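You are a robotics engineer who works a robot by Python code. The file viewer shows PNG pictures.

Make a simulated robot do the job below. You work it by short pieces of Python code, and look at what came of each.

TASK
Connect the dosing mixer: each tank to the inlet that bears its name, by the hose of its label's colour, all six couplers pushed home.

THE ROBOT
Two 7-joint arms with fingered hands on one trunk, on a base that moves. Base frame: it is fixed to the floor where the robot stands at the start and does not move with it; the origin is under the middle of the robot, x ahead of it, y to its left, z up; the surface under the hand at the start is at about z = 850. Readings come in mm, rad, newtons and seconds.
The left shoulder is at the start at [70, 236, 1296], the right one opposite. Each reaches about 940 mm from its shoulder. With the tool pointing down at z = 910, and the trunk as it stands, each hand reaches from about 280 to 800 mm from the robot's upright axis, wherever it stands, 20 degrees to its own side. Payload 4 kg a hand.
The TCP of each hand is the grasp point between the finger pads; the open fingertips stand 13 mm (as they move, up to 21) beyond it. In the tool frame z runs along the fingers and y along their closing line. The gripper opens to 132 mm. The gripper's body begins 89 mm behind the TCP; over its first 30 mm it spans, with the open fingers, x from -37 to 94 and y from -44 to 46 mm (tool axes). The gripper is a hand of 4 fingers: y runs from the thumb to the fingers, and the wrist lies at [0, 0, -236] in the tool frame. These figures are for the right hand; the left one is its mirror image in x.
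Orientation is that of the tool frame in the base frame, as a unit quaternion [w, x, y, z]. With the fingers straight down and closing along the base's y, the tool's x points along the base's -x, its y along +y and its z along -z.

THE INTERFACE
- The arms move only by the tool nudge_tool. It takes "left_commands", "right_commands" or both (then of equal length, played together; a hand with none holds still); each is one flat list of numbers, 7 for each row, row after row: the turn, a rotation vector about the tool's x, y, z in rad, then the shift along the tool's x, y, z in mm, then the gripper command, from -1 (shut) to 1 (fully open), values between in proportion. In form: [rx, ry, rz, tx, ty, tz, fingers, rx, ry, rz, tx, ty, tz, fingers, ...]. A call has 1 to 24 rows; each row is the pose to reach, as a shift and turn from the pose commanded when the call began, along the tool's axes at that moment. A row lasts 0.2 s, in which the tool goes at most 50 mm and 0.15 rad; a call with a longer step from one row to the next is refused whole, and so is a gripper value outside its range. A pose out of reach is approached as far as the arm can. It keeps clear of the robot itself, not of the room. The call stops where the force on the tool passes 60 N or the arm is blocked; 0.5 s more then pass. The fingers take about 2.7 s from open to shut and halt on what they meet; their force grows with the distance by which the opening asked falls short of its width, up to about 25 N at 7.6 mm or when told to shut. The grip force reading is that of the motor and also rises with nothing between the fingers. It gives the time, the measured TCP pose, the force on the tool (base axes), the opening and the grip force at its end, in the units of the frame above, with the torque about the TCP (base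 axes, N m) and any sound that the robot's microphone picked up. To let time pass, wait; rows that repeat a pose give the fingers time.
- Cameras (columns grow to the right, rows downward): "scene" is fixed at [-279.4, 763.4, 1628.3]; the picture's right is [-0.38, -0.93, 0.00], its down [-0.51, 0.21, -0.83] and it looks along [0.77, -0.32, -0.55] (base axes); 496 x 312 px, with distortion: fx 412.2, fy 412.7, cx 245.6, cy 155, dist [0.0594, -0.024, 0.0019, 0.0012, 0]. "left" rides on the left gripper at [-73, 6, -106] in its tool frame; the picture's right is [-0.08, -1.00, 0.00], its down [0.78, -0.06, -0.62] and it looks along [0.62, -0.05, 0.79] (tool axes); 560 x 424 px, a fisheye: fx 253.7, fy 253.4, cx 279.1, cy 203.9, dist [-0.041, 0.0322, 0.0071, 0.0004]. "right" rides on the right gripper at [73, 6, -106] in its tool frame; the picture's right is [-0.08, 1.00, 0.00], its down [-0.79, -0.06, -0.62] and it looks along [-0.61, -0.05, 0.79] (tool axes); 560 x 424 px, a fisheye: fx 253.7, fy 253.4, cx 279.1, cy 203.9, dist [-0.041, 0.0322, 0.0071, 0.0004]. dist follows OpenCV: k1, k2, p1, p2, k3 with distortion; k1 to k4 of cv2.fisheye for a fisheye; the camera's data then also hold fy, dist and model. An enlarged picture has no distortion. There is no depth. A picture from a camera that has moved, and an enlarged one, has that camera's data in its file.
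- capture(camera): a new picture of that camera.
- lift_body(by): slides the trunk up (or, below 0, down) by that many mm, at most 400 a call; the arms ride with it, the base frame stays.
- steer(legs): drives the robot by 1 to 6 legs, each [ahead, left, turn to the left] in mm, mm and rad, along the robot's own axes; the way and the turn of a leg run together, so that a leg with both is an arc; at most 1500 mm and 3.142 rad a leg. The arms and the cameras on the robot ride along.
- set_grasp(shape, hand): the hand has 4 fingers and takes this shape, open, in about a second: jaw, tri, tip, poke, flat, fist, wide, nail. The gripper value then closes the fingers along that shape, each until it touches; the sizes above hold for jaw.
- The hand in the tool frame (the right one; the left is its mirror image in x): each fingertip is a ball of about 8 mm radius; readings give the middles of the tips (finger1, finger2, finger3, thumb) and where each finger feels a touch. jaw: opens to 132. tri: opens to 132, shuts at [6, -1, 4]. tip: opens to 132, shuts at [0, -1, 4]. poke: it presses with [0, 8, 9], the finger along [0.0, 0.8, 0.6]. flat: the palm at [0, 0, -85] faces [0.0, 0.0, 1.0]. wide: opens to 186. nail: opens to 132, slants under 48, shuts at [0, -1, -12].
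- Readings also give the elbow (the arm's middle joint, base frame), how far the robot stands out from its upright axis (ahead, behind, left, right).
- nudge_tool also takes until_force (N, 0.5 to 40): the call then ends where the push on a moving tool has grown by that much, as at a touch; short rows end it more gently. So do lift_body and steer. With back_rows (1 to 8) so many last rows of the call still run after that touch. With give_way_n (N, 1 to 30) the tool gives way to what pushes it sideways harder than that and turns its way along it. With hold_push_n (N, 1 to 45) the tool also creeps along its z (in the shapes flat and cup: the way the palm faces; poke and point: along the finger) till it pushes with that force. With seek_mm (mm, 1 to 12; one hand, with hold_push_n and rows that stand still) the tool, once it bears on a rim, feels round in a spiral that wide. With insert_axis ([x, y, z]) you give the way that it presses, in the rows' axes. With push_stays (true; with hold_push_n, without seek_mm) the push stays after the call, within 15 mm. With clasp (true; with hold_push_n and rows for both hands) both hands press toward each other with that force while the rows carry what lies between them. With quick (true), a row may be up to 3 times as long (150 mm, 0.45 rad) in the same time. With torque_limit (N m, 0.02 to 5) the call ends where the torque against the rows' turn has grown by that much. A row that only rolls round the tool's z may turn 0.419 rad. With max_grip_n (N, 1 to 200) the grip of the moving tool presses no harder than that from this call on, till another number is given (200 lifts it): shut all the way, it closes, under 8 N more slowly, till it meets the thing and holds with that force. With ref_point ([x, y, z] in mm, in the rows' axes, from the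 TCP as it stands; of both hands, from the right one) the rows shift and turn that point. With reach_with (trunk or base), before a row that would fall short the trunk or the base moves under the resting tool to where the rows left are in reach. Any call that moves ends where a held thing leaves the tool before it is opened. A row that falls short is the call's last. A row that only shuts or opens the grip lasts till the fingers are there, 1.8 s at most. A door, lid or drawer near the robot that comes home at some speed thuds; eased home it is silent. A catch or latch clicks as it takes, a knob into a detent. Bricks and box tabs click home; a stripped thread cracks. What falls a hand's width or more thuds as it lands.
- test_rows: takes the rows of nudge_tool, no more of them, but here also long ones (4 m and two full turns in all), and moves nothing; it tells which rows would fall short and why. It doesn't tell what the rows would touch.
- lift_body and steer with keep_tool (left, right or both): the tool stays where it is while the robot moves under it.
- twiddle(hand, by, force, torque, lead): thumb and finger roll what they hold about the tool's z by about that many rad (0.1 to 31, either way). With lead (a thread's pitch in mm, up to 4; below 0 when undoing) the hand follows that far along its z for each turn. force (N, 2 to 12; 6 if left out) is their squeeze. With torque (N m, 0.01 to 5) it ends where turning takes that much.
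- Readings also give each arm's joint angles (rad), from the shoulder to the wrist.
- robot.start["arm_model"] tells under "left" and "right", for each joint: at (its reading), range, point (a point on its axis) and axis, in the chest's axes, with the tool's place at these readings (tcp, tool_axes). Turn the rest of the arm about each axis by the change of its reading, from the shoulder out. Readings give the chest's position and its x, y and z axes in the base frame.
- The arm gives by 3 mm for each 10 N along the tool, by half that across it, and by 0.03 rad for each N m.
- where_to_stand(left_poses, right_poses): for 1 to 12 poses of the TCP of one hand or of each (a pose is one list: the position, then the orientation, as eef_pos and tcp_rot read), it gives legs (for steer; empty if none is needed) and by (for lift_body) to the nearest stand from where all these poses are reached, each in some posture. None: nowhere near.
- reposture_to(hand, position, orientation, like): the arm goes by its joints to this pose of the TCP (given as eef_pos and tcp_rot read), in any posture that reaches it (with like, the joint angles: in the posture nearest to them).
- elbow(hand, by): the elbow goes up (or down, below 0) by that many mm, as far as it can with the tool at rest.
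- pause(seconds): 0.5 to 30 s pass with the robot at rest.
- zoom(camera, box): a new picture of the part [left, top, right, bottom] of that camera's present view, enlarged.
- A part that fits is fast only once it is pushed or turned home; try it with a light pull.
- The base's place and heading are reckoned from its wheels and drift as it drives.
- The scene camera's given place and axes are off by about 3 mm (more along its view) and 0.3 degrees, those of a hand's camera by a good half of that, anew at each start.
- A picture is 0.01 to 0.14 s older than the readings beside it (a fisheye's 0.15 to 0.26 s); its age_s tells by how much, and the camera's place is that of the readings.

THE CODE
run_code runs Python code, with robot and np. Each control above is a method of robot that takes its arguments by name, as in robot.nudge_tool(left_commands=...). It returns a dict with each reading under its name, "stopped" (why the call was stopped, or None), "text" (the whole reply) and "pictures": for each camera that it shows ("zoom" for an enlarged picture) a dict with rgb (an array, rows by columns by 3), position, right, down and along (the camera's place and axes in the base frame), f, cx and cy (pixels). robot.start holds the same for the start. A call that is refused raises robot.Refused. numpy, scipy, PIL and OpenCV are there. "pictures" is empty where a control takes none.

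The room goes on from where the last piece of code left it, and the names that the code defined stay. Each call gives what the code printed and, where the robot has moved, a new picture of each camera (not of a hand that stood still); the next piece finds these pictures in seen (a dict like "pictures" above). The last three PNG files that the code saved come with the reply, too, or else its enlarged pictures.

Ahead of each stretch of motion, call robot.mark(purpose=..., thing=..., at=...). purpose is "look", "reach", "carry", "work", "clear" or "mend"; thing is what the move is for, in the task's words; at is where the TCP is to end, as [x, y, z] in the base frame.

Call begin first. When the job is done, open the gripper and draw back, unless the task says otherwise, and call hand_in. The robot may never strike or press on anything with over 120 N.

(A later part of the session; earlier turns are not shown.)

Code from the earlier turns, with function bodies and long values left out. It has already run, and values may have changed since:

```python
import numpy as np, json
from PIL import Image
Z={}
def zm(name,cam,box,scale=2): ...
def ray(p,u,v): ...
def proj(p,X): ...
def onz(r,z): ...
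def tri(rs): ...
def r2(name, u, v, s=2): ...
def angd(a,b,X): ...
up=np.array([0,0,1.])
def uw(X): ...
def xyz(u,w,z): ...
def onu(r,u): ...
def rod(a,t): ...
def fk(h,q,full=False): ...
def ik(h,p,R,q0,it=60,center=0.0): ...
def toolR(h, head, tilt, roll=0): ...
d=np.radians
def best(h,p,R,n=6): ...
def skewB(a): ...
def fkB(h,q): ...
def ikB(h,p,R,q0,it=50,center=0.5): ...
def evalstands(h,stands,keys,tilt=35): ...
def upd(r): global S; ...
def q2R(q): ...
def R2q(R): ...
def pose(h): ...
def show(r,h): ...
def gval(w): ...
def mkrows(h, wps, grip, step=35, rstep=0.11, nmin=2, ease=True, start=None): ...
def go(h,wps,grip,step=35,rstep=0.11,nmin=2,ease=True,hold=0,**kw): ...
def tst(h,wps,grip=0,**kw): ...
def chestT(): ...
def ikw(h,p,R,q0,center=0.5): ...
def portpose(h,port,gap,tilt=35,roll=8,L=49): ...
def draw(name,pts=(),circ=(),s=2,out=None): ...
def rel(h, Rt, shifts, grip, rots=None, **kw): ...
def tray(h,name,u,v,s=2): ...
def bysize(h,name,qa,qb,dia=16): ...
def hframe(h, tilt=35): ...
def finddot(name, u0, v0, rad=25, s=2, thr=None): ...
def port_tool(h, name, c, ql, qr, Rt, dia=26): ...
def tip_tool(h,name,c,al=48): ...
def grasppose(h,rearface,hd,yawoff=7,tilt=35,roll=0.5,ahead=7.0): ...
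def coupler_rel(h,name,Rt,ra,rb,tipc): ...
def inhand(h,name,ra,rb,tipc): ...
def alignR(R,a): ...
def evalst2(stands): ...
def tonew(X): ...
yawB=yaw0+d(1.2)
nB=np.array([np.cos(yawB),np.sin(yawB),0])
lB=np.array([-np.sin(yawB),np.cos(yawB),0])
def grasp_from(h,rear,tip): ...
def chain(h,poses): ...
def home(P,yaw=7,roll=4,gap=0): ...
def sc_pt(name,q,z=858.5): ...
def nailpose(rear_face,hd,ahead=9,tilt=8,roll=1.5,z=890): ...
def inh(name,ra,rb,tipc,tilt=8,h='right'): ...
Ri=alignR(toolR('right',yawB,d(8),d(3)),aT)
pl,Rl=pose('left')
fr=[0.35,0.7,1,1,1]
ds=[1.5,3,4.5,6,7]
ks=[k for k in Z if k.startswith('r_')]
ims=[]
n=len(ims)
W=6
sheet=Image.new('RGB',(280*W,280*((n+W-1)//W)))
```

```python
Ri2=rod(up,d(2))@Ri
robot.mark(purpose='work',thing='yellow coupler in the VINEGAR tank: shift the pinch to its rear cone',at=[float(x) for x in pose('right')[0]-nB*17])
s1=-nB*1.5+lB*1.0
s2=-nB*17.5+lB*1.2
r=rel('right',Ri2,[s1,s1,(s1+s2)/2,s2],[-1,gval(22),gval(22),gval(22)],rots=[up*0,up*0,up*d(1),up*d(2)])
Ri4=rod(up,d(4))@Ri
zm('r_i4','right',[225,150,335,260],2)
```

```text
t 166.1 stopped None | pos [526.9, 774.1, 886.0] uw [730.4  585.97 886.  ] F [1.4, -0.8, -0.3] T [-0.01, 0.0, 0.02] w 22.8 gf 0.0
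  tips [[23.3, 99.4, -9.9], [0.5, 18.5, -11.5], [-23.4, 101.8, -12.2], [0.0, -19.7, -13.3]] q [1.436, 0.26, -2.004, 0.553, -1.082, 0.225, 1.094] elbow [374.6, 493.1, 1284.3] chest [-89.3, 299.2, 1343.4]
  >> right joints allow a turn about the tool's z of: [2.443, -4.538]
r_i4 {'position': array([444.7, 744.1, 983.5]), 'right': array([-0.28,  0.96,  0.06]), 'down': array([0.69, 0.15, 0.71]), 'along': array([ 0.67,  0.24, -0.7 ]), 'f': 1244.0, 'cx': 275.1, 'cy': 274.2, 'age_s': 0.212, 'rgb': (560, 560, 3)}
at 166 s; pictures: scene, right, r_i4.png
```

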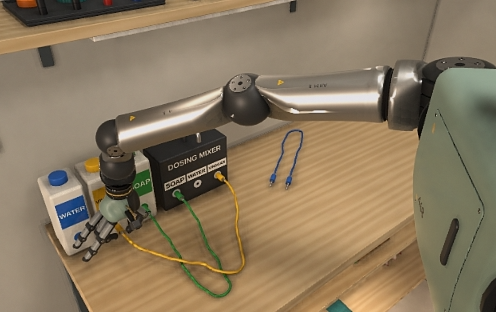

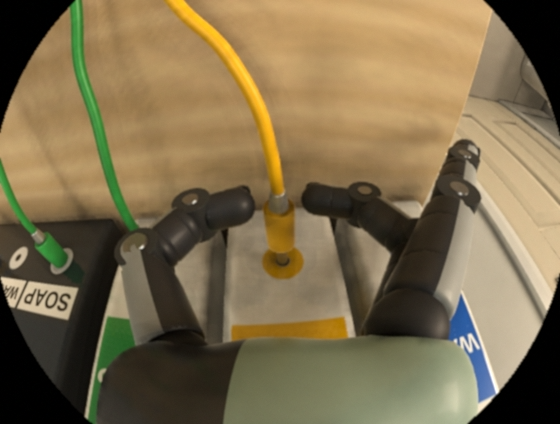

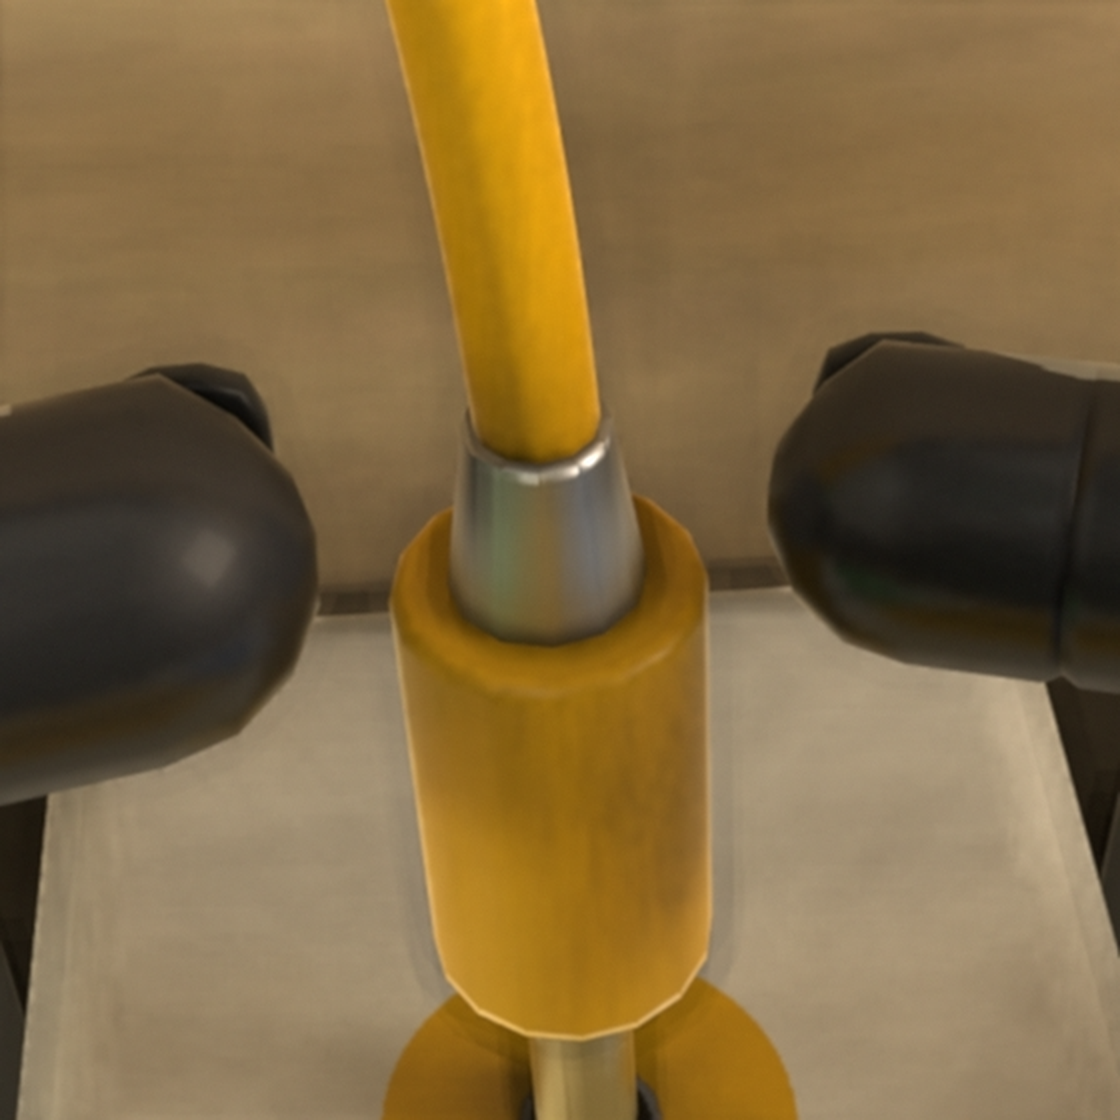

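```python
Rr=bysize('right','r_i4',(391,610),(708,578),15)
dv=Ri4@(Rr-np.array([0,-0.6,-12.]));print('rear rel pads: ahead',dv@nB,'left',dv@lB,'up',dv[2])
p,R=pose('right');print('rear uw',uw(p+Ri4@Rr))
chain('right',[(p+nB*x,Ri4) for x in (5,10,15,20,24,27,30,33,36,39)])
```

```text
rear rel pads: ahead 4.68682187773572 left 2.177110389667134 up 0.6346325860104873
rear uw [733.56 586.84 898.48]
every row is in reach
right fingertips at the last pose, as now bent (base frame): [[507.0, 870.0, 900.0], [556.0, 802.0, 900.0], [549.0, 888.0, 908.0], [569.0, 765.0, 899.0]]
at 166 s; pictures: scene
```

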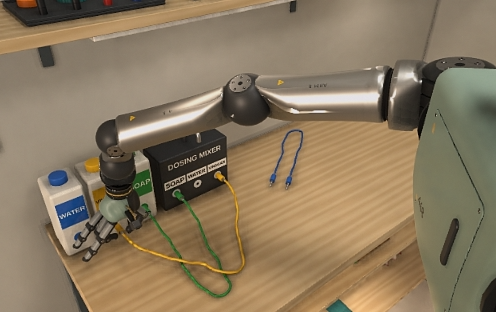

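```python
s=-nB*1.7+lB*0.5+up*0.7
r=rel('right',Ri4,[s,s,s],[gval(22),-1,-1])
zm('r_i5','right',[225,150,335,260],2)
```

```text
t 167.8 stopped None | pos [525.0, 774.0, 888.2] uw [728.56 586.43 888.2 ] F [-0.6, 0.0, 0.0] T [0.0, 0.01, -0.01] w 3.7 gf 11.2
  tips [[23.5, 95.3, -7.1], [0.0, 8.1, -11.5], [-23.1, 94.7, -5.6], [0.2, -11.9, -13.2]] q [1.44, 0.267, -1.997, 0.571, -1.086, 0.216, 1.101] elbow [378.2, 492.7, 1283.1] chest [-89.4, 299.3, 1343.4]
  >> left_mean force: [0.24, 0.11, -0.29]
  >> right_mean force: [-0.83, -0.05, 0.51]
  >> right_touch: [-, [-0.8, 1.9, -10.5], -, [-2.1, -5.9, -10.9]]
  >> right joints allow a turn about the tool's z of: [2.443, -4.538]
r_i5 {'position': array([443.6, 744.1, 983.9]), 'right': array([-0.27,  0.96,  0.06]), 'down': array([0.69, 0.15, 0.71]), 'along': array([ 0.67,  0.24, -0.7 ]), 'f': 1244.0, 'cx': 275.1, 'cy': 274.2, 'age_s': 0.207, 'rgb': (560, 560, 3)}
at 168 s; pictures: scene, right, r_i5.png
```

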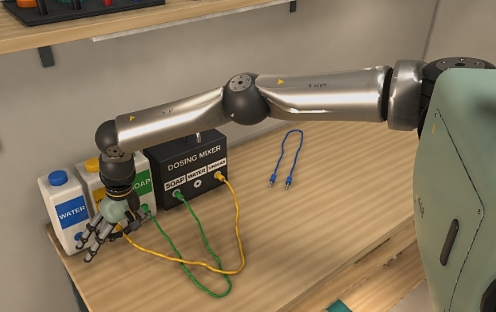

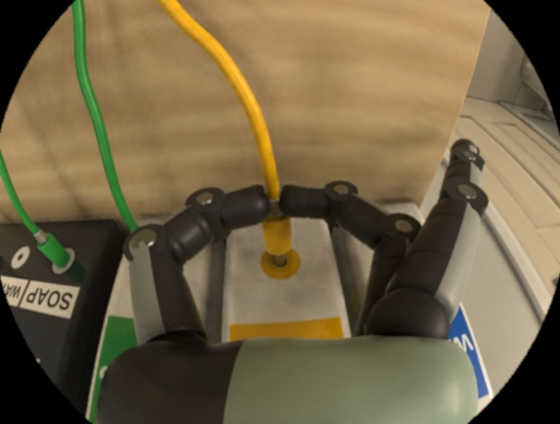

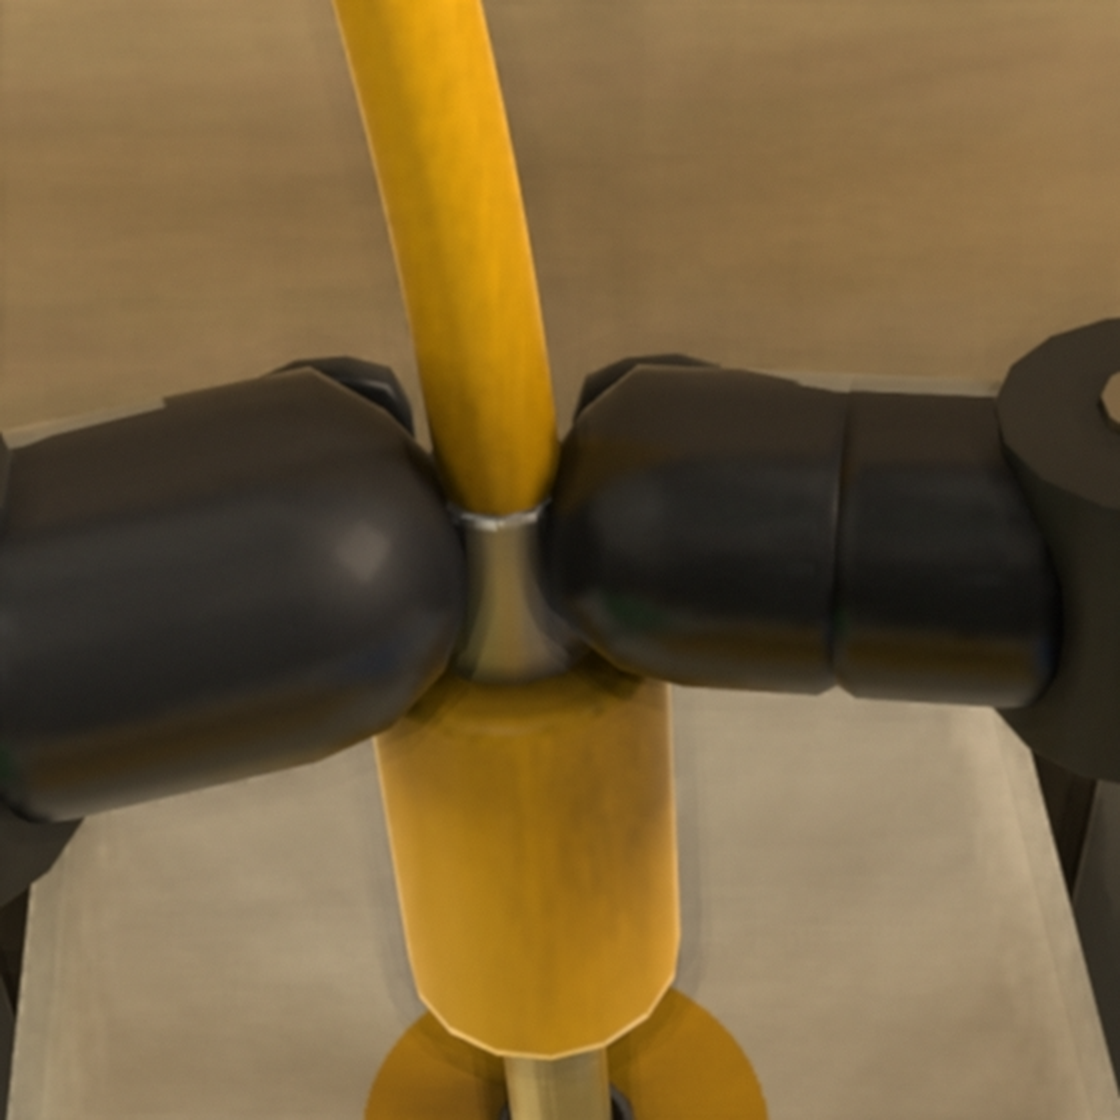

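```python
robot.mark(purpose='work',thing='push the yellow coupler home in the VINEGAR tank',at=[float(x) for x in pose('right')[0]+nB*21])
ds=[3,6,9,12,15,18,21,24,26.5,29,31,33,35]
r=rel('right',Ri4,[nB*x for x in ds],-1,until_force=22)
zm('r_i6','right',[225,150,335,260],2)
```

```text
t 170.8 stopped stopped in row 13 (right hand): the force on the tool changed by as much as was asked; the commanded pose now lies on the row's line, as far along as the tool got | pos [543.7, 781.6, 885.7] uw [748.66 588.23 885.7 ] F [-8.7, -5.9, 3.8] T [0.06, -0.09, -0.09] w 3.2 gf 25.1
  tips [[23.4, 78.3, 3.7], [0.2, 7.4, -11.7], [-23.5, 77.2, 4.0], [0.0, -12.6, -13.8]] q [1.4, 0.094, -2.435, 0.274, -0.922, 0.663, 1.237] elbow [330.0, 521.3, 1258.3] chest [-90.8, 298.3, 1342.9]
  >> right_touch: [-, [0.2, 3.4, -11.8], -, [-1.8, -5.4, -12.4]]
  >> right joints allow a turn about the tool's z of: [1.745, -4.363]
  >> heard: snap
  >> stopped in row 13 (right hand): the force on the tool changed by as much as was asked; the commanded pose now lies on the row's line, as far along as the tool got
r_i6 {'position': array([461.8, 753.1, 982.3]), 'right': array([-0.27,  0.96,  0.06]), 'down': array([0.7 , 0.15, 0.7 ]), 'along': array([ 0.67,  0.23, -0.71]), 'f': 1244.0, 'cx': 275.1, 'cy': 274.2, 'age_s': 0.216, 'rgb': (560, 560, 3)}
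at 171 s; pictures: scene, right, r_i6.png
```

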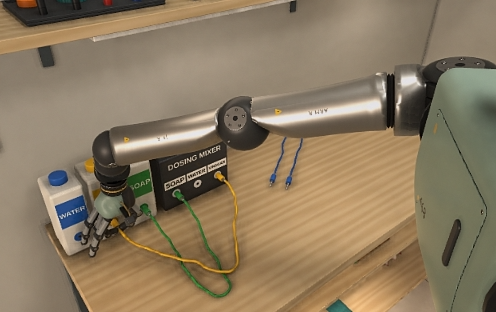

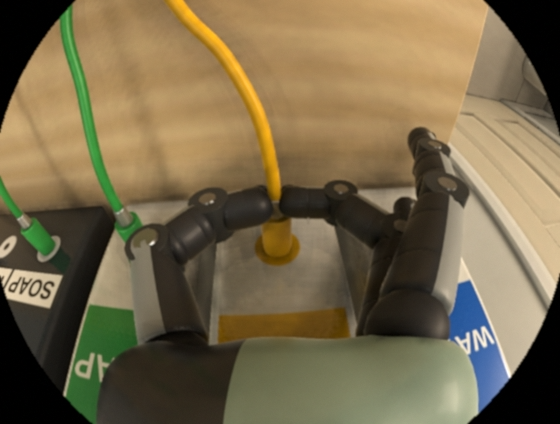

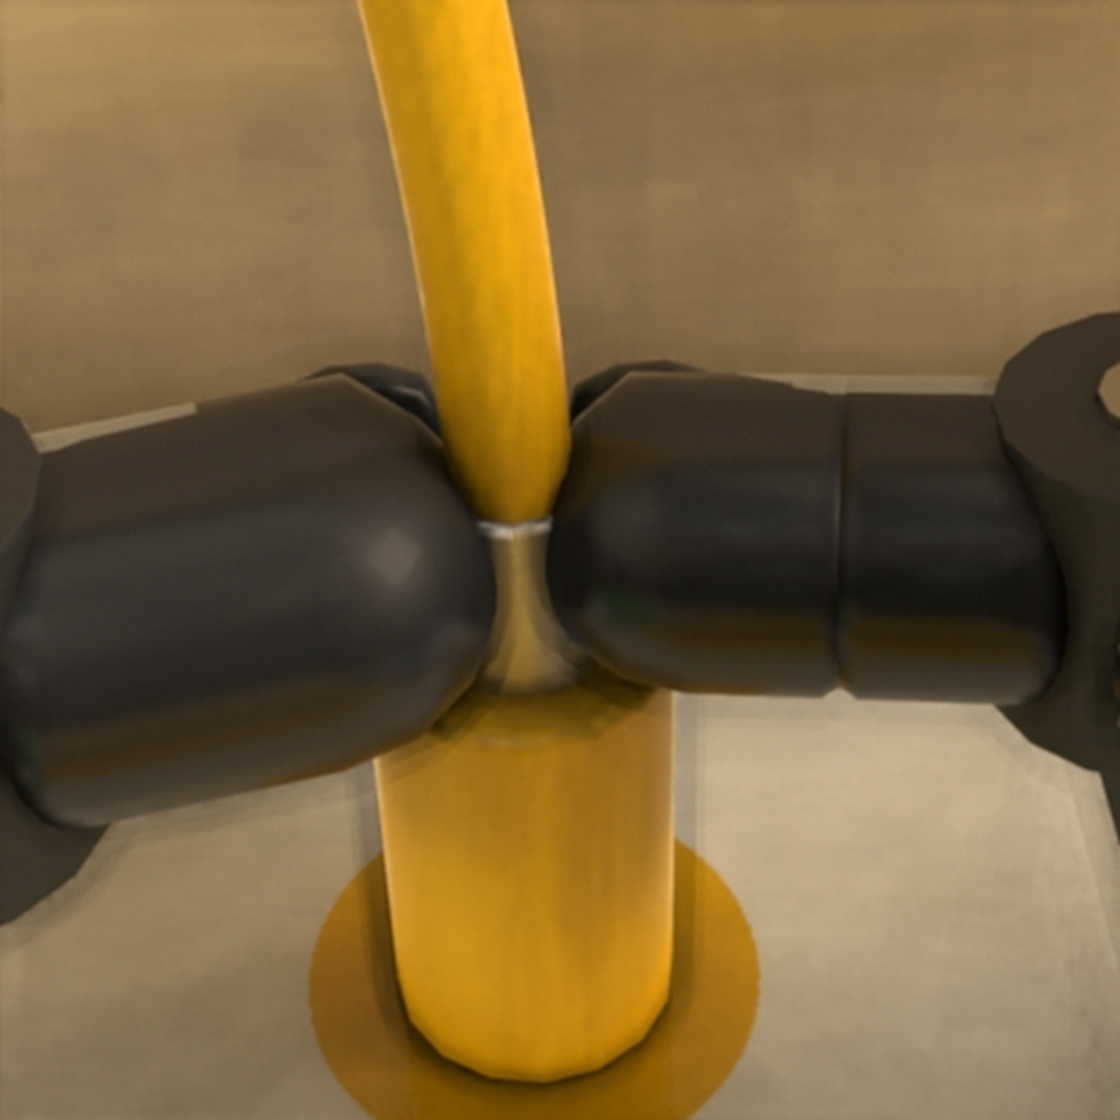

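```python
robot.mark(purpose='work',thing='light pull on the yellow coupler in the VINEGAR tank',at=[float(x) for x in pose('right')[0]])
r=rel('right',Ri4,[-nB*x-lB*1.0*min(1,x/6)+up*0.7*min(1,x/6) for x in (3,6,8,8,8)],-1)
zm('r_i7','right',[225,150,335,260],2)
```

```text
t 171.9 stopped None | pos [542.0, 780.2, 888.4] uw [746.63 587.39 888.4 ] F [7.4, 2.9, 1.3] T [-0.02, 0.09, 0.03] w 2.4 gf 24.4
  tips [[23.4, 78.3, 3.7], [0.2, 7.4, -11.7], [-23.5, 77.2, 4.0], [-0.6, -12.2, -14.3]] q [1.438, 0.157, -2.283, 0.391, -0.986, 0.506, 1.176] elbow [346.6, 513.0, 1277.3] chest [-87.3, 300.9, 1341.9]
  >> left_mean force: [-0.25, -0.01, 0.63]
  >> right_mean force: [6.86, 3.86, 1.31]
  >> right_touch: [-, [0.3, 2.7, -11.3], -, [-0.6, -4.4, -12.0]]
  >> right joints allow a turn about the tool's z of: [1.92, -4.363]
r_i7 {'position': array([461.5, 751.9, 986. ]), 'right': array([-0.27,  0.96,  0.06]), 'down': array([0.69, 0.15, 0.71]), 'along': array([ 0.67,  0.23, -0.71]), 'f': 1244.0, 'cx': 275.1, 'cy': 274.2, 'age_s': 0.213, 'rgb': (560, 560, 3)}
at 172 s; pictures: scene, r_i7.png
```

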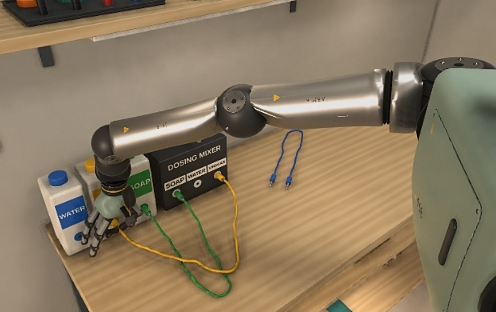

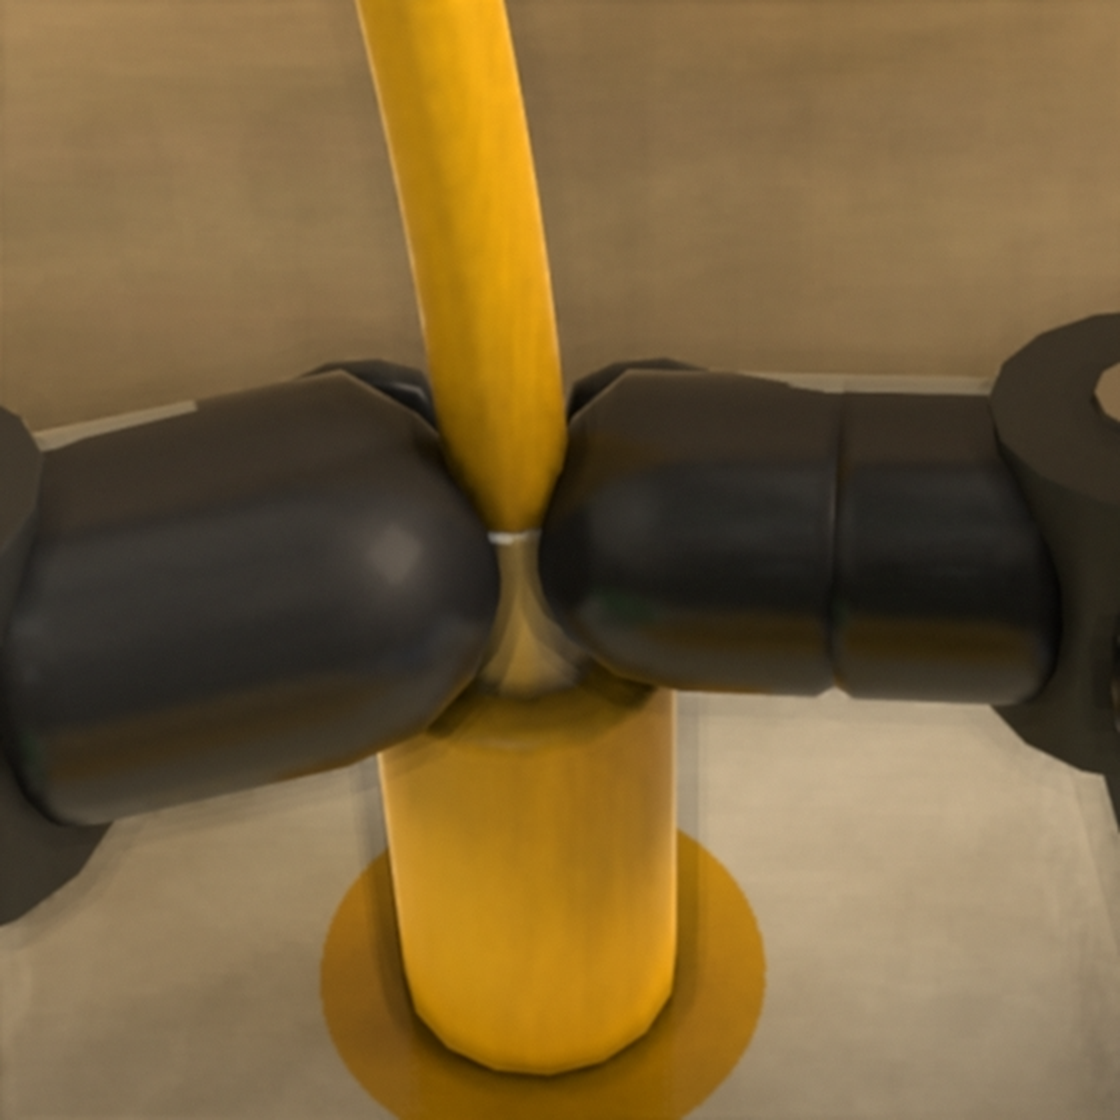

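```python
zm('r_th','right',[100,160,290,350],2)
zm('r_sp','right',[290,110,500,320],2)
zm('s_b','scene',[240,115,340,205],2)
```

```text
r_th {'position': array([461.5, 751.9, 986. ]), 'right': array([-0.27,  0.96,  0.06]), 'down': array([0.69, 0.15, 0.71]), 'along': array([ 0.67,  0.23, -0.71]), 'f': 527.2, 'cx': 533.9, 'cy': 118.5, 'age_s': 0.213, 'rgb': (560, 560, 3)}
r_sp {'position': array([461.5, 751.9, 986. ]), 'right': array([-0.27,  0.96,  0.06]), 'down': array([0.69, 0.15, 0.71]), 'along': array([ 0.67,  0.23, -0.71]), 'f': 432.5, 'cx': -18.8, 'cy': 246.3, 'age_s': 0.213, 'rgb': (560, 560, 3)}
s_b {'position': array([-279.4,  763.4, 1628.3]), 'right': array([-0.38, -0.93,  0.  ]), 'down': array([-0.51,  0.21, -0.83]), 'along': array([ 0.77, -0.32, -0.55]), 'f': 1430.3, 'cx': 94.5, 'cy': 138.6, 'age_s': 0.083, 'rgb': (312, 496, 3)}
at 172 s; pictures: r_th.png, r_sp.png, s_b.png
```

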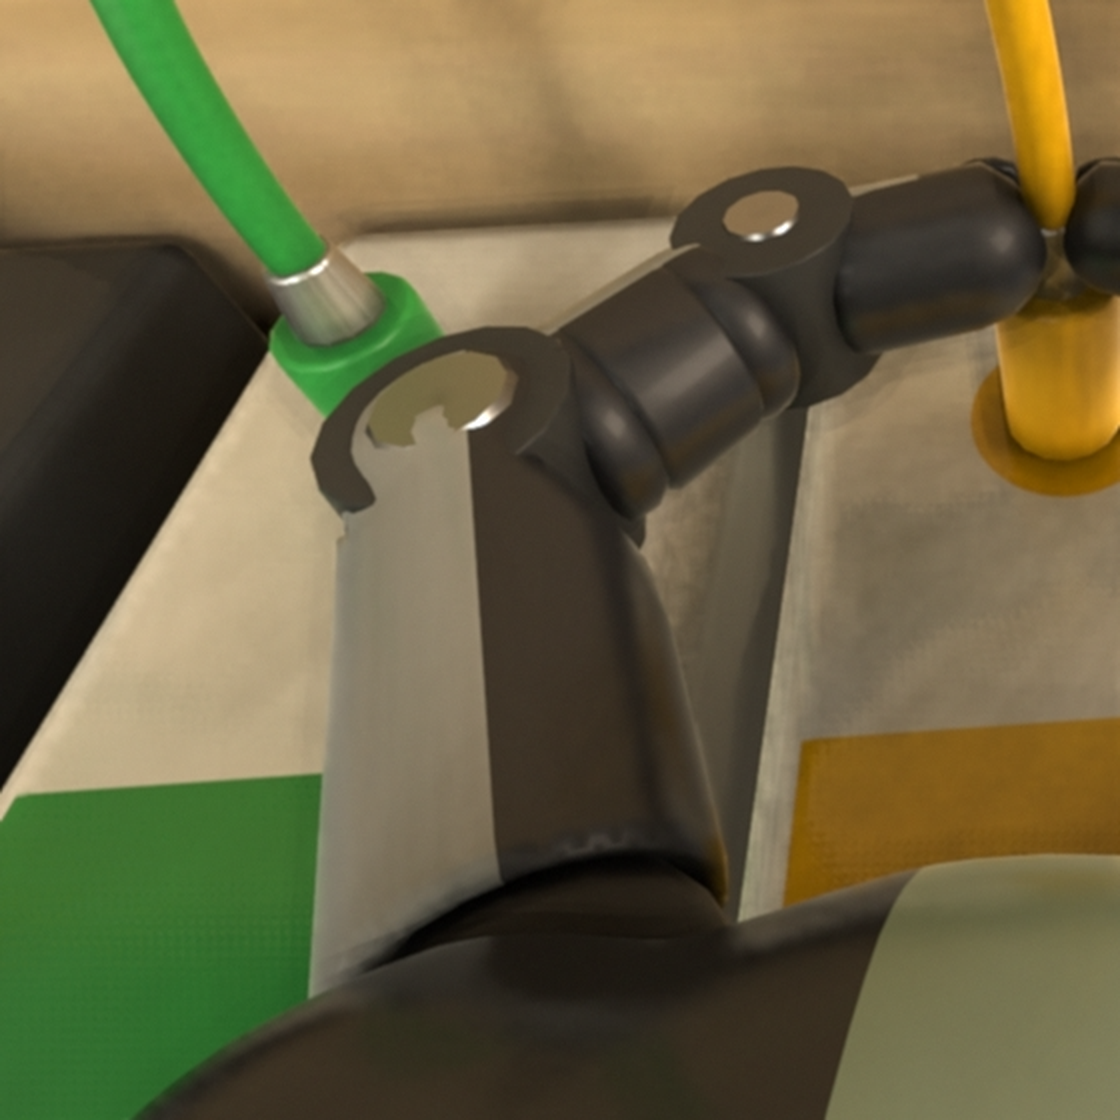

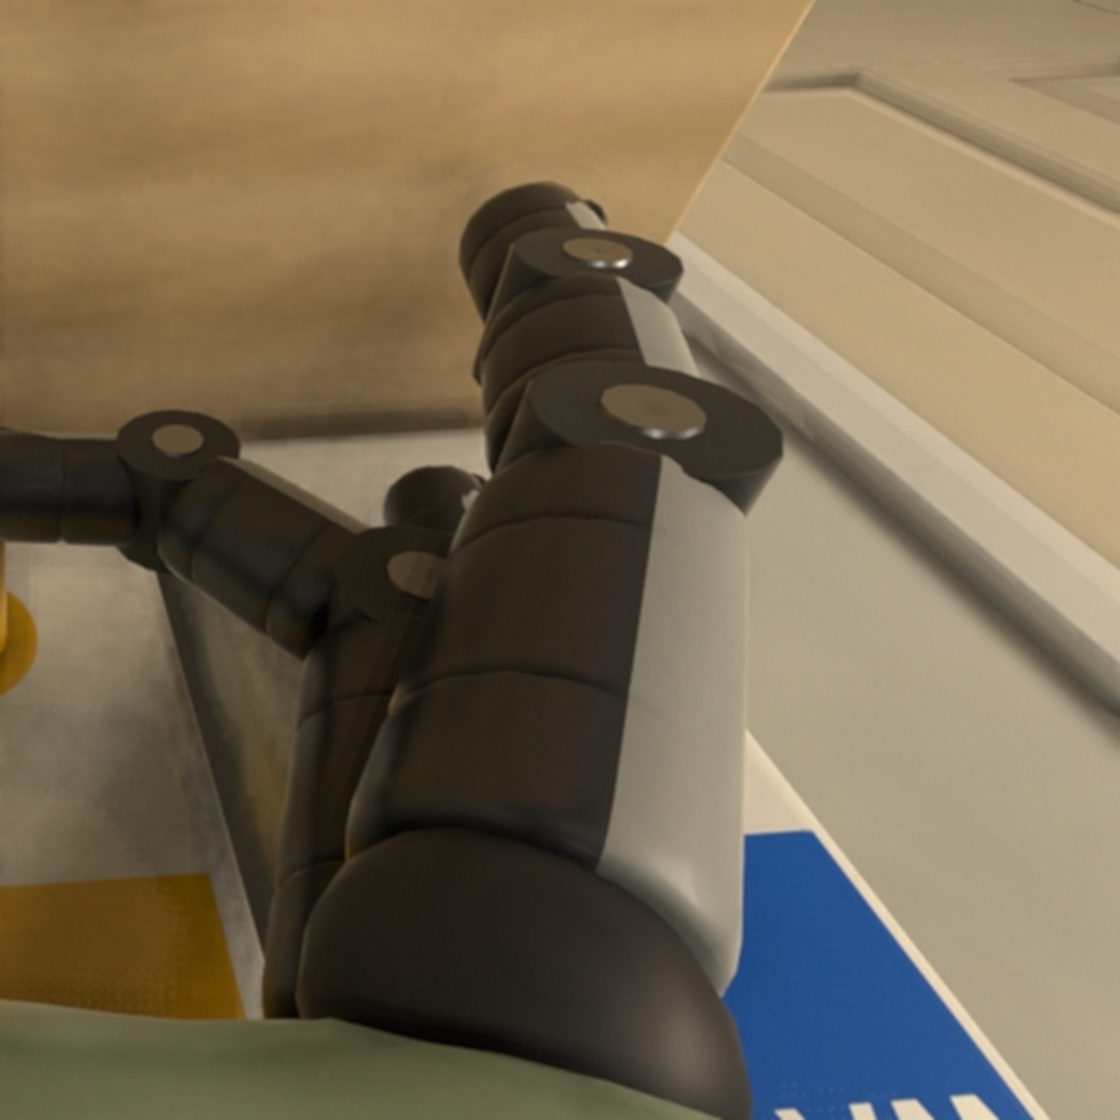

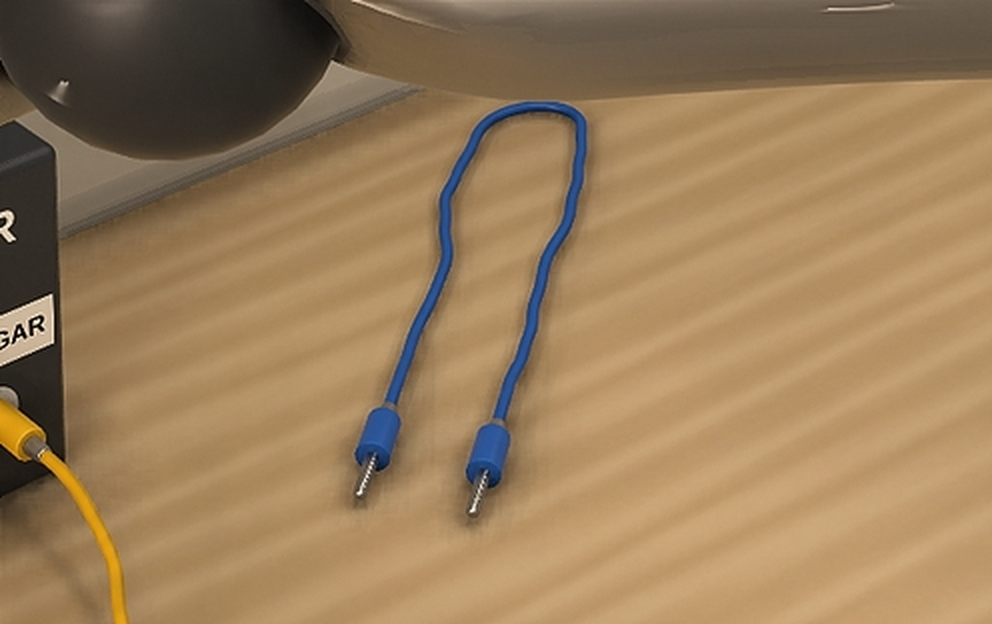

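```python
def tx(name,q,x):
    o,dd=tray('right',name,*q);return o+dd*(x-o[0])/dd[0]
for x in (10,12):
    print('thumb j',np.round(tx('r_th',(761,215),x),1),np.round(tx('r_th',(441,398),x),1),'rim',np.round(tx('r_th',(312,455),x),1),np.round(tx('r_th',(490,327),x),1),np.round(tx('r_th',(672,235),x),1),np.round(tx('r_th',(850,200),x),1))
for x in (32,34):
    print('spare j',np.round(tx('r_sp',(597,252),x),1),np.round(tx('r_sp',(653,410),x),1),np.round(tx('r_sp',(682,268),x),1),np.round(tx('r_sp',(782,440),x),1))
print('f2',np.round(tx('r_sp',(177,439),10),1),np.round(tx('r_sp',(420,573),10),1))
for nm,qs in (('b1',[(391,404),(372,455),(359,493)]),('b2',[(498,421),(484,472),(473,511)])):
    P_=[sc_pt('s_b',q) for q in qs];print(nm,[np.round(uw(x),1) for x in P_])
print('apex',uw(sc_pt('s_b',(540,105),854)))
hp=[(391,404),(415,335),(445,270),(446,200),(480,130),(510,110),(545,104),(578,120),(578,180),(565,225),(545,260),(528,335),(498,421)]
H=np.array([sc_pt('s_b',q,854) for q in hp]);print('len',np.linalg.norm(np.diff(H,axis=0),axis=1).sum())
```

```text
thumb j [ 10.  -27.4 -20.9] [ 10.  -48.7 -43.5] rim [ 10.  -56.4 -48.9] [ 10.  -48.3 -35.1] [ 10.  -35.6 -23.2] [ 10.  -18.9 -19.3]
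thumb j [ 12.  -26.3 -23.7] [ 12.  -46.8 -45.5] rim [ 12.  -54.2 -50.7] [ 12.  -46.4 -37.4] [ 12.  -34.1 -25.9] [ 12.  -18.1 -22.2]
spare j [ 32.   64.3 -24.7] [ 32.   53.4 -51. ] [ 32.   69.2 -29.3] [ 32.   59.  -55.4]
spare j [ 34.   61.2 -29. ] [ 34.   50.9 -53.8] [ 34.   65.8 -33.3] [ 34.   56.2 -58. ]
f2 [ 10.   27.6 -19.7] [ 10.   45.4 -43.9]
b1 [array([719.6,  82.5, 858.5]), array([695.6, 114.9, 858.5]), array([678.2, 137.6, 858.5])]
b2 [array([679.8,  52.9, 858.5]), array([655.6,  84. , 858.5]), array([638. , 106.8, 858.5])]
apex [ 881.75 -167.6   854.  ]
len 611.5035700794698
at 172 s; pictures: none, as the robot has not moved
```

```python
cr,ff,tp=[sc_pt('s_b',q) for q in [(391,404),(372,455),(359,493)]]
a=(tp-cr);a/=np.linalg.norm(a);hd=np.arctan2(a[1],a[0]);print(np.degrees(hd-yawB))
b1f=cr+a*11
pre,Rg=nailpose(b1f,hd,roll=1.5);print(pre,uw(pre))
p,R=pose('right');p=p+nB*2
wb=[(p-nB*14+up*38,R),(xyz(660,480,945),toolR('right',yawB+d(30),d(8),d(2))),(xyz(650,260,945),toolR('right',yawB+d(85),d(8),d(2))),(pre+up*22+a*25,toolR('right',hd-d(7),d(8),d(1.5))),(pre,Rg)]
r=tst('right',wb,gval(27),step=42,rstep=0.135)
```

```text
126.91630595073119
[645.63 301.22 890.  ] [705.52  99.06 890.  ]
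20 rows: every row is in reach
right fingertips at the last pose, as now bent (base frame): [[615.0, 224.0, 882.0], [641.0, 294.0, 899.0], [579.0, 252.0, 889.0], [651.0, 309.0, 901.0]]
at 172 s; pictures: scene
```

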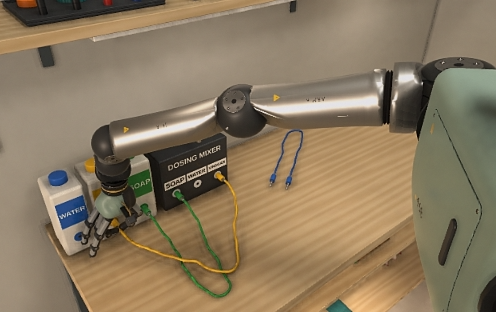

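```python
robot.mark(purpose='clear',thing='yellow coupler in the VINEGAR tank',at=[float(x) for x in wb[0][0]])
r=rel('right',Ri4,[nB*3.2,nB*3.2],[-1,gval(27)])
robot.mark(purpose='reach',thing='first coupler of the blue hose',at=[float(x) for x in pre])
p,R=pose('right');wb[0]=(p-nB*14+up*38,R)
r=go('right',wb,gval(27),step=42,rstep=0.135)
zm('r_n','right',[220,110,340,250],2)
```

```text
t 173.3 stopped None | pos [540.1, 779.9, 887.1] uw [744.72 587.66 887.1 ] F [0.5, -0.7, -0.2] T [0.01, 0.0, 0.0] w 27.0 gf 0.1
  tips [[22.7, 102.1, -11.7], [-0.1, 22.2, -11.4], [-23.0, 102.3, -11.9], [-0.4, -24.3, -13.2]] q [1.428, 0.138, -2.32, 0.358, -0.972, 0.548, 1.185] elbow [343.8, 515.1, 1275.0] chest [-90.4, 299.7, 1343.4]
  >> right joints allow a turn about the tool's z of: [1.745, -4.363]
t 178.3 stopped None | pos [646.4, 302.1, 888.0] uw [706.52  99.67 888.  ] F [-0.9, 0.1, -0.2] T [-0.03, -0.02, 0.01] w 26.9 gf 0.1
  tips [[22.7, 102.1, -11.7], [-0.3, 20.8, -11.0], [-23.0, 102.3, -11.9], [0.1, -22.6, -12.8]] q [1.595, 1.421, -2.121, 1.274, -1.094, 0.295, -1.592] elbow [480.7, 129.6, 1327.8] chest [-88.8, 297.2, 1343.5]
  >> right joints allow a turn about the tool's z of: [4.538, -1.396]
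r_n {'position': array([715.5, 248. , 981.7]), 'right': array([-0.65, -0.76,  0.04]), 'down': array([-0.51,  0.47,  0.72]), 'along': array([-0.57,  0.45, -0.69]), 'f': 952.9, 'cx': 276.0, 'cy': 380.5, 'age_s': 0.22, 'rgb': (560, 560, 3)}
at 178 s; pictures: scene, right, r_n.png
```

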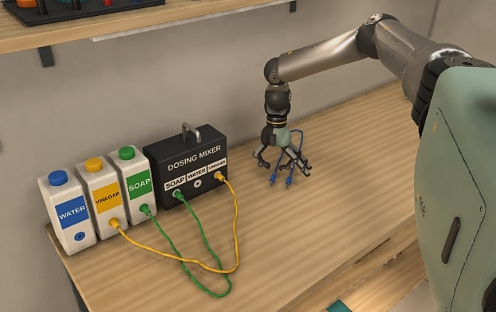

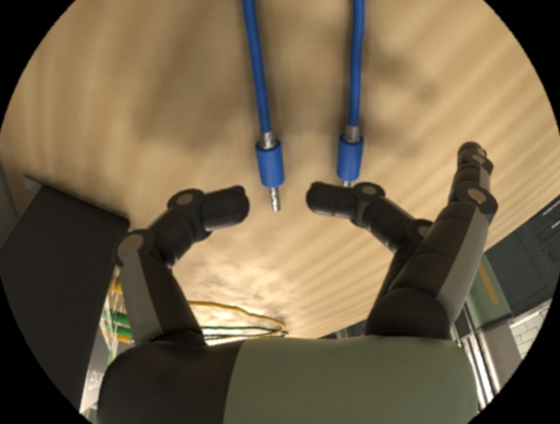

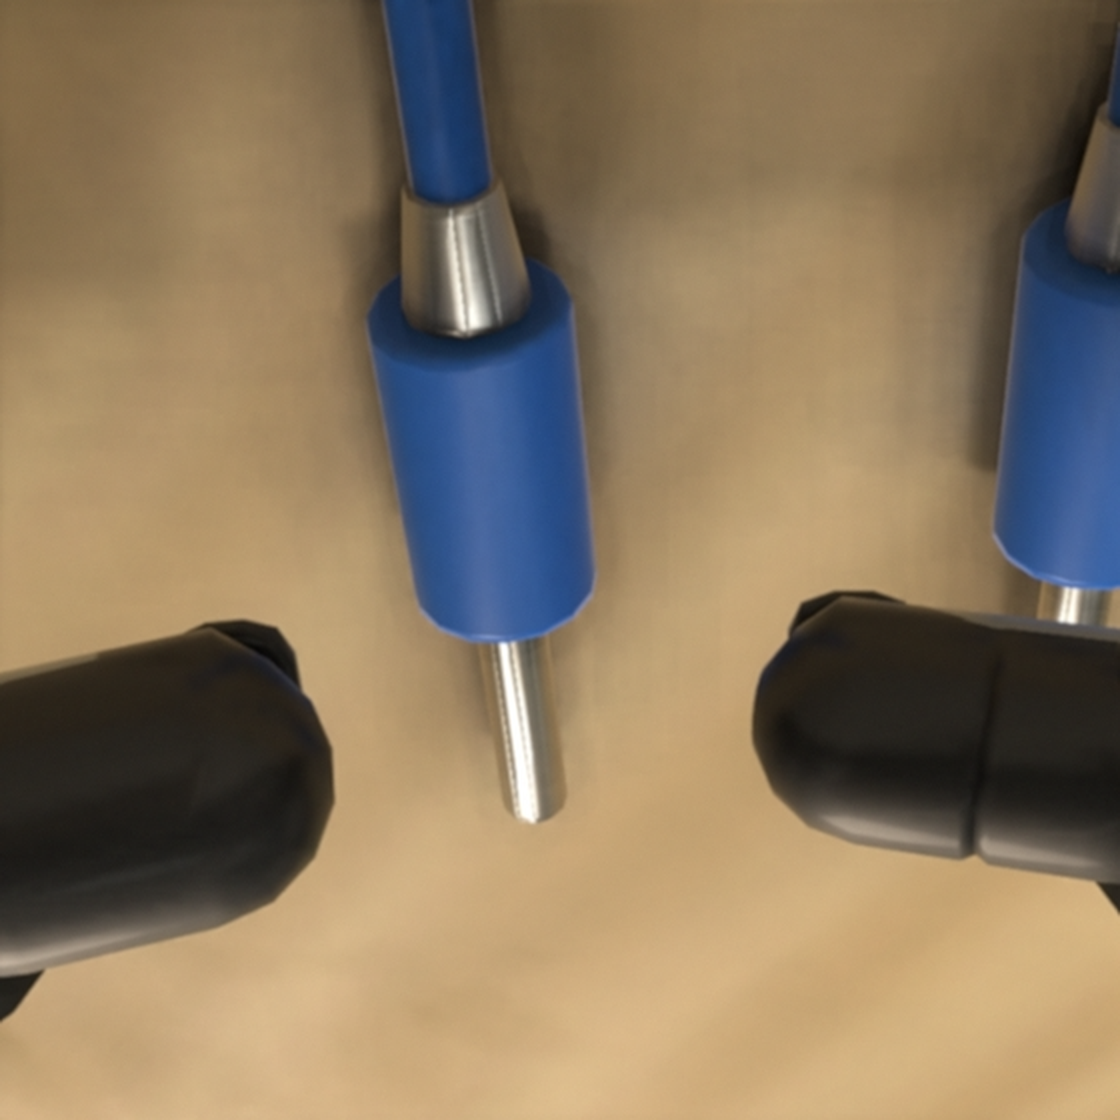

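```python
Rw,a=coupler_rel('right','r_n',Rg,(367,326),(573,298),(535,801))
print('hd',np.degrees(hd), 'measured',np.degrees(np.arctan2(a[1],a[0])))
sh=Rw+a*8.5-Rg@np.array([0,0.9,-12]);print(sh)
left=np.cross(up,a)
o,dd=tray('right','r_n',1020,245);o=Rg@o;dd=Rg@dd;E=o+dd*(Rw[2]-o[2])/dd[2];print('b2 edge: ahead',(E-Rw)@a,'left',(E-Rw)@left)
print('sh ahead',sh@a,'left',sh@left)
```

```text
rear rel [  6.94  -1.78 -26.73] len 52.2480425006986 heading 144.3485372633194 abs z 861.2704716975363
hd 143.93604320763245 measured 144.3485372633194
[ -0.98   4.63 -38.63]
b2 edge: ahead -1.247455224448641 left 39.47173438031477
sh ahead 3.490883902930565 left -3.1933389590081784
at 178 s; pictures: none, as the robot has not moved
```

```python
s0=sh.copy();s0[2]=0;s0=s0-left*0.8
robot.mark(purpose='reach',thing='first coupler of the blue hose',at=[float(x) for x in (pose('right')[0]+s0)[:2]]+[847.5])
zs=[5,12,19,26,32,36,38.5,40,41.2,42.4,43.6,44.8,46]
r=rel('right',Rg,[s0*min(1,(i+1)/3)-up*z for i,z in enumerate(zs)],gval(21),until_force=2.5)
zm('r_n2','right',[225,150,335,260],2)
```

```text
t 181.1 stopped stopped in row 10 (right hand): the force on the tool changed by as much as was asked; the commanded pose now lies on the row's line, as far along as the tool got | pos [645.6, 307.8, 847.6] uw [707.42 105.35 847.6 ] F [-0.7, 0.1, 0.9] T [0.01, -0.02, 0.01] w 21.2 gf 0.1
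  tips [[22.9, 103.5, -12.1], [-0.2, 18.4, -10.8], [-23.2, 100.9, -10.6], [-0.1, -19.9, -13.3]] q [1.471, 1.347, -2.136, 1.215, -0.955, 0.34, -1.545] elbow [484.8, 152.1, 1317.5] chest [-89.0, 297.2, 1343.5]
  >> right_touch: [-, -, -, [6.0, -13.3, -3.7]]
  >> right joints allow a turn about the tool's z of: [4.712, -1.571]
  >> stopped in row 10 (right hand): the force on the tool changed by as much as was asked; the commanded pose now lies on the row's line, as far along as the tool got
r_n2 {'position': array([714.3, 253.6, 942.2]), 'right': array([-0.65, -0.76,  0.04]), 'down': array([-0.51,  0.47,  0.72]), 'along': array([-0.56,  0.45, -0.69]), 'f': 1244.0, 'cx': 275.1, 'cy': 274.2, 'age_s': 0.222, 'rgb': (560, 560, 3)}
at 181 s; pictures: scene, right, r_n2.png
```

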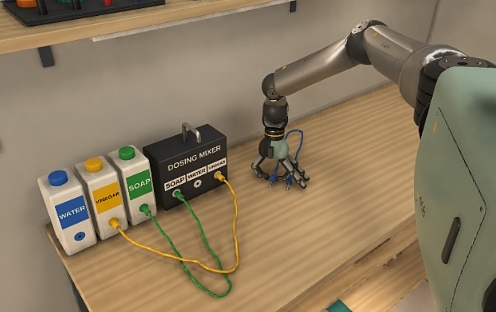

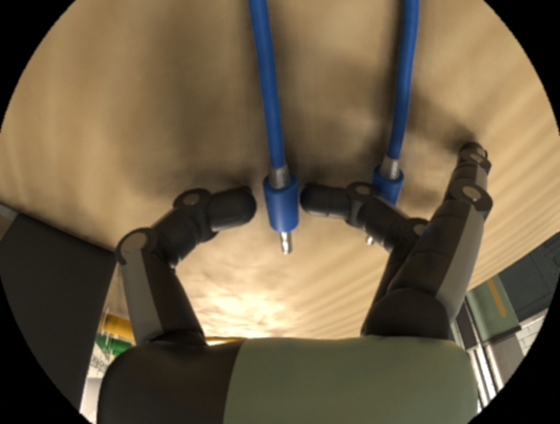

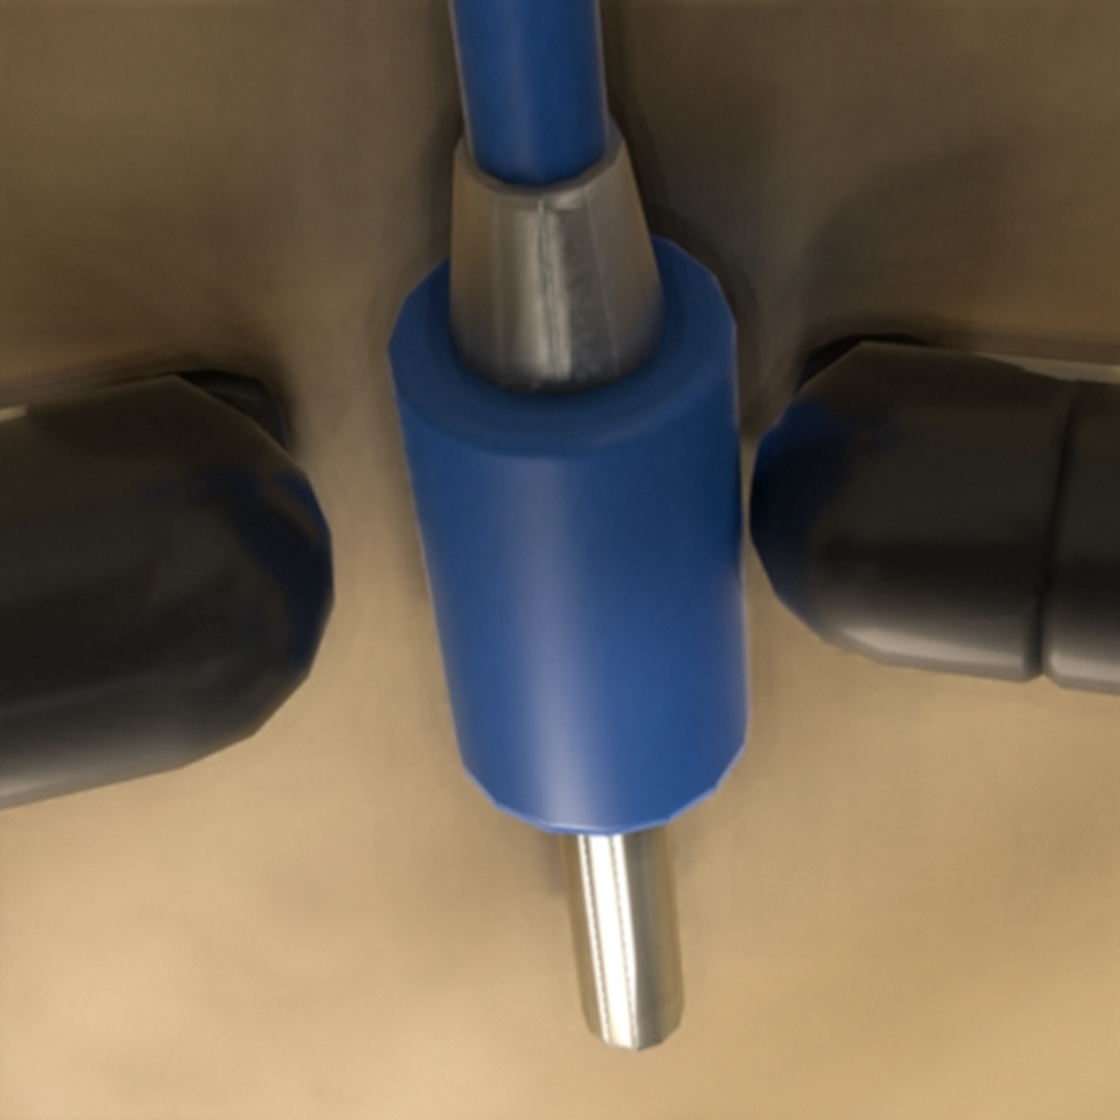

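```python
s=left*1.0
gB=gval(3)
r=rel('right',Rg,[s,s,s,s],[gB]*4)
zm('r_n3','right',[225,150,335,260],2)
```

```text
t 182.6 stopped None | pos [645.5, 306.7, 848.4] uw [707.   104.33 848.4 ] F [-0.9, -1.8, 3.9] T [-0.34, 0.19, 0.02] w 10.4 gf 25.0
  tips [[23.2, 96.7, -7.3], [-0.4, 12.2, -12.3], [-23.1, 88.9, -0.7], [0.4, -15.3, -13.4]] q [1.475, 1.346, -2.136, 1.213, -0.969, 0.34, -1.548] elbow [488.2, 149.5, 1318.6] chest [-88.4, 297.1, 1343.5]
  >> left_mean force: [0.38, -0.05, -0.14]
  >> right_mean force: [-0.23, -0.71, 1.71]
  >> right_touch: [[24.8, 97.3, -1.4], [-0.2, 7.3, -11.9], [-22.5, 89.1, 4.9], [-0.5, -9.2, -13.7]]
  >> right joints allow a turn about the tool's z of: [4.712, -1.571]
r_n3 {'position': array([714.6, 253.2, 943.3]), 'right': array([-0.65, -0.76,  0.05]), 'down': array([-0.51,  0.47,  0.72]), 'along': array([-0.57,  0.44, -0.69]), 'f': 1244.0, 'cx': 275.1, 'cy': 274.2, 'age_s': 0.218, 'rgb': (560, 560, 3)}
at 183 s; pictures: scene, right, r_n3.png
```

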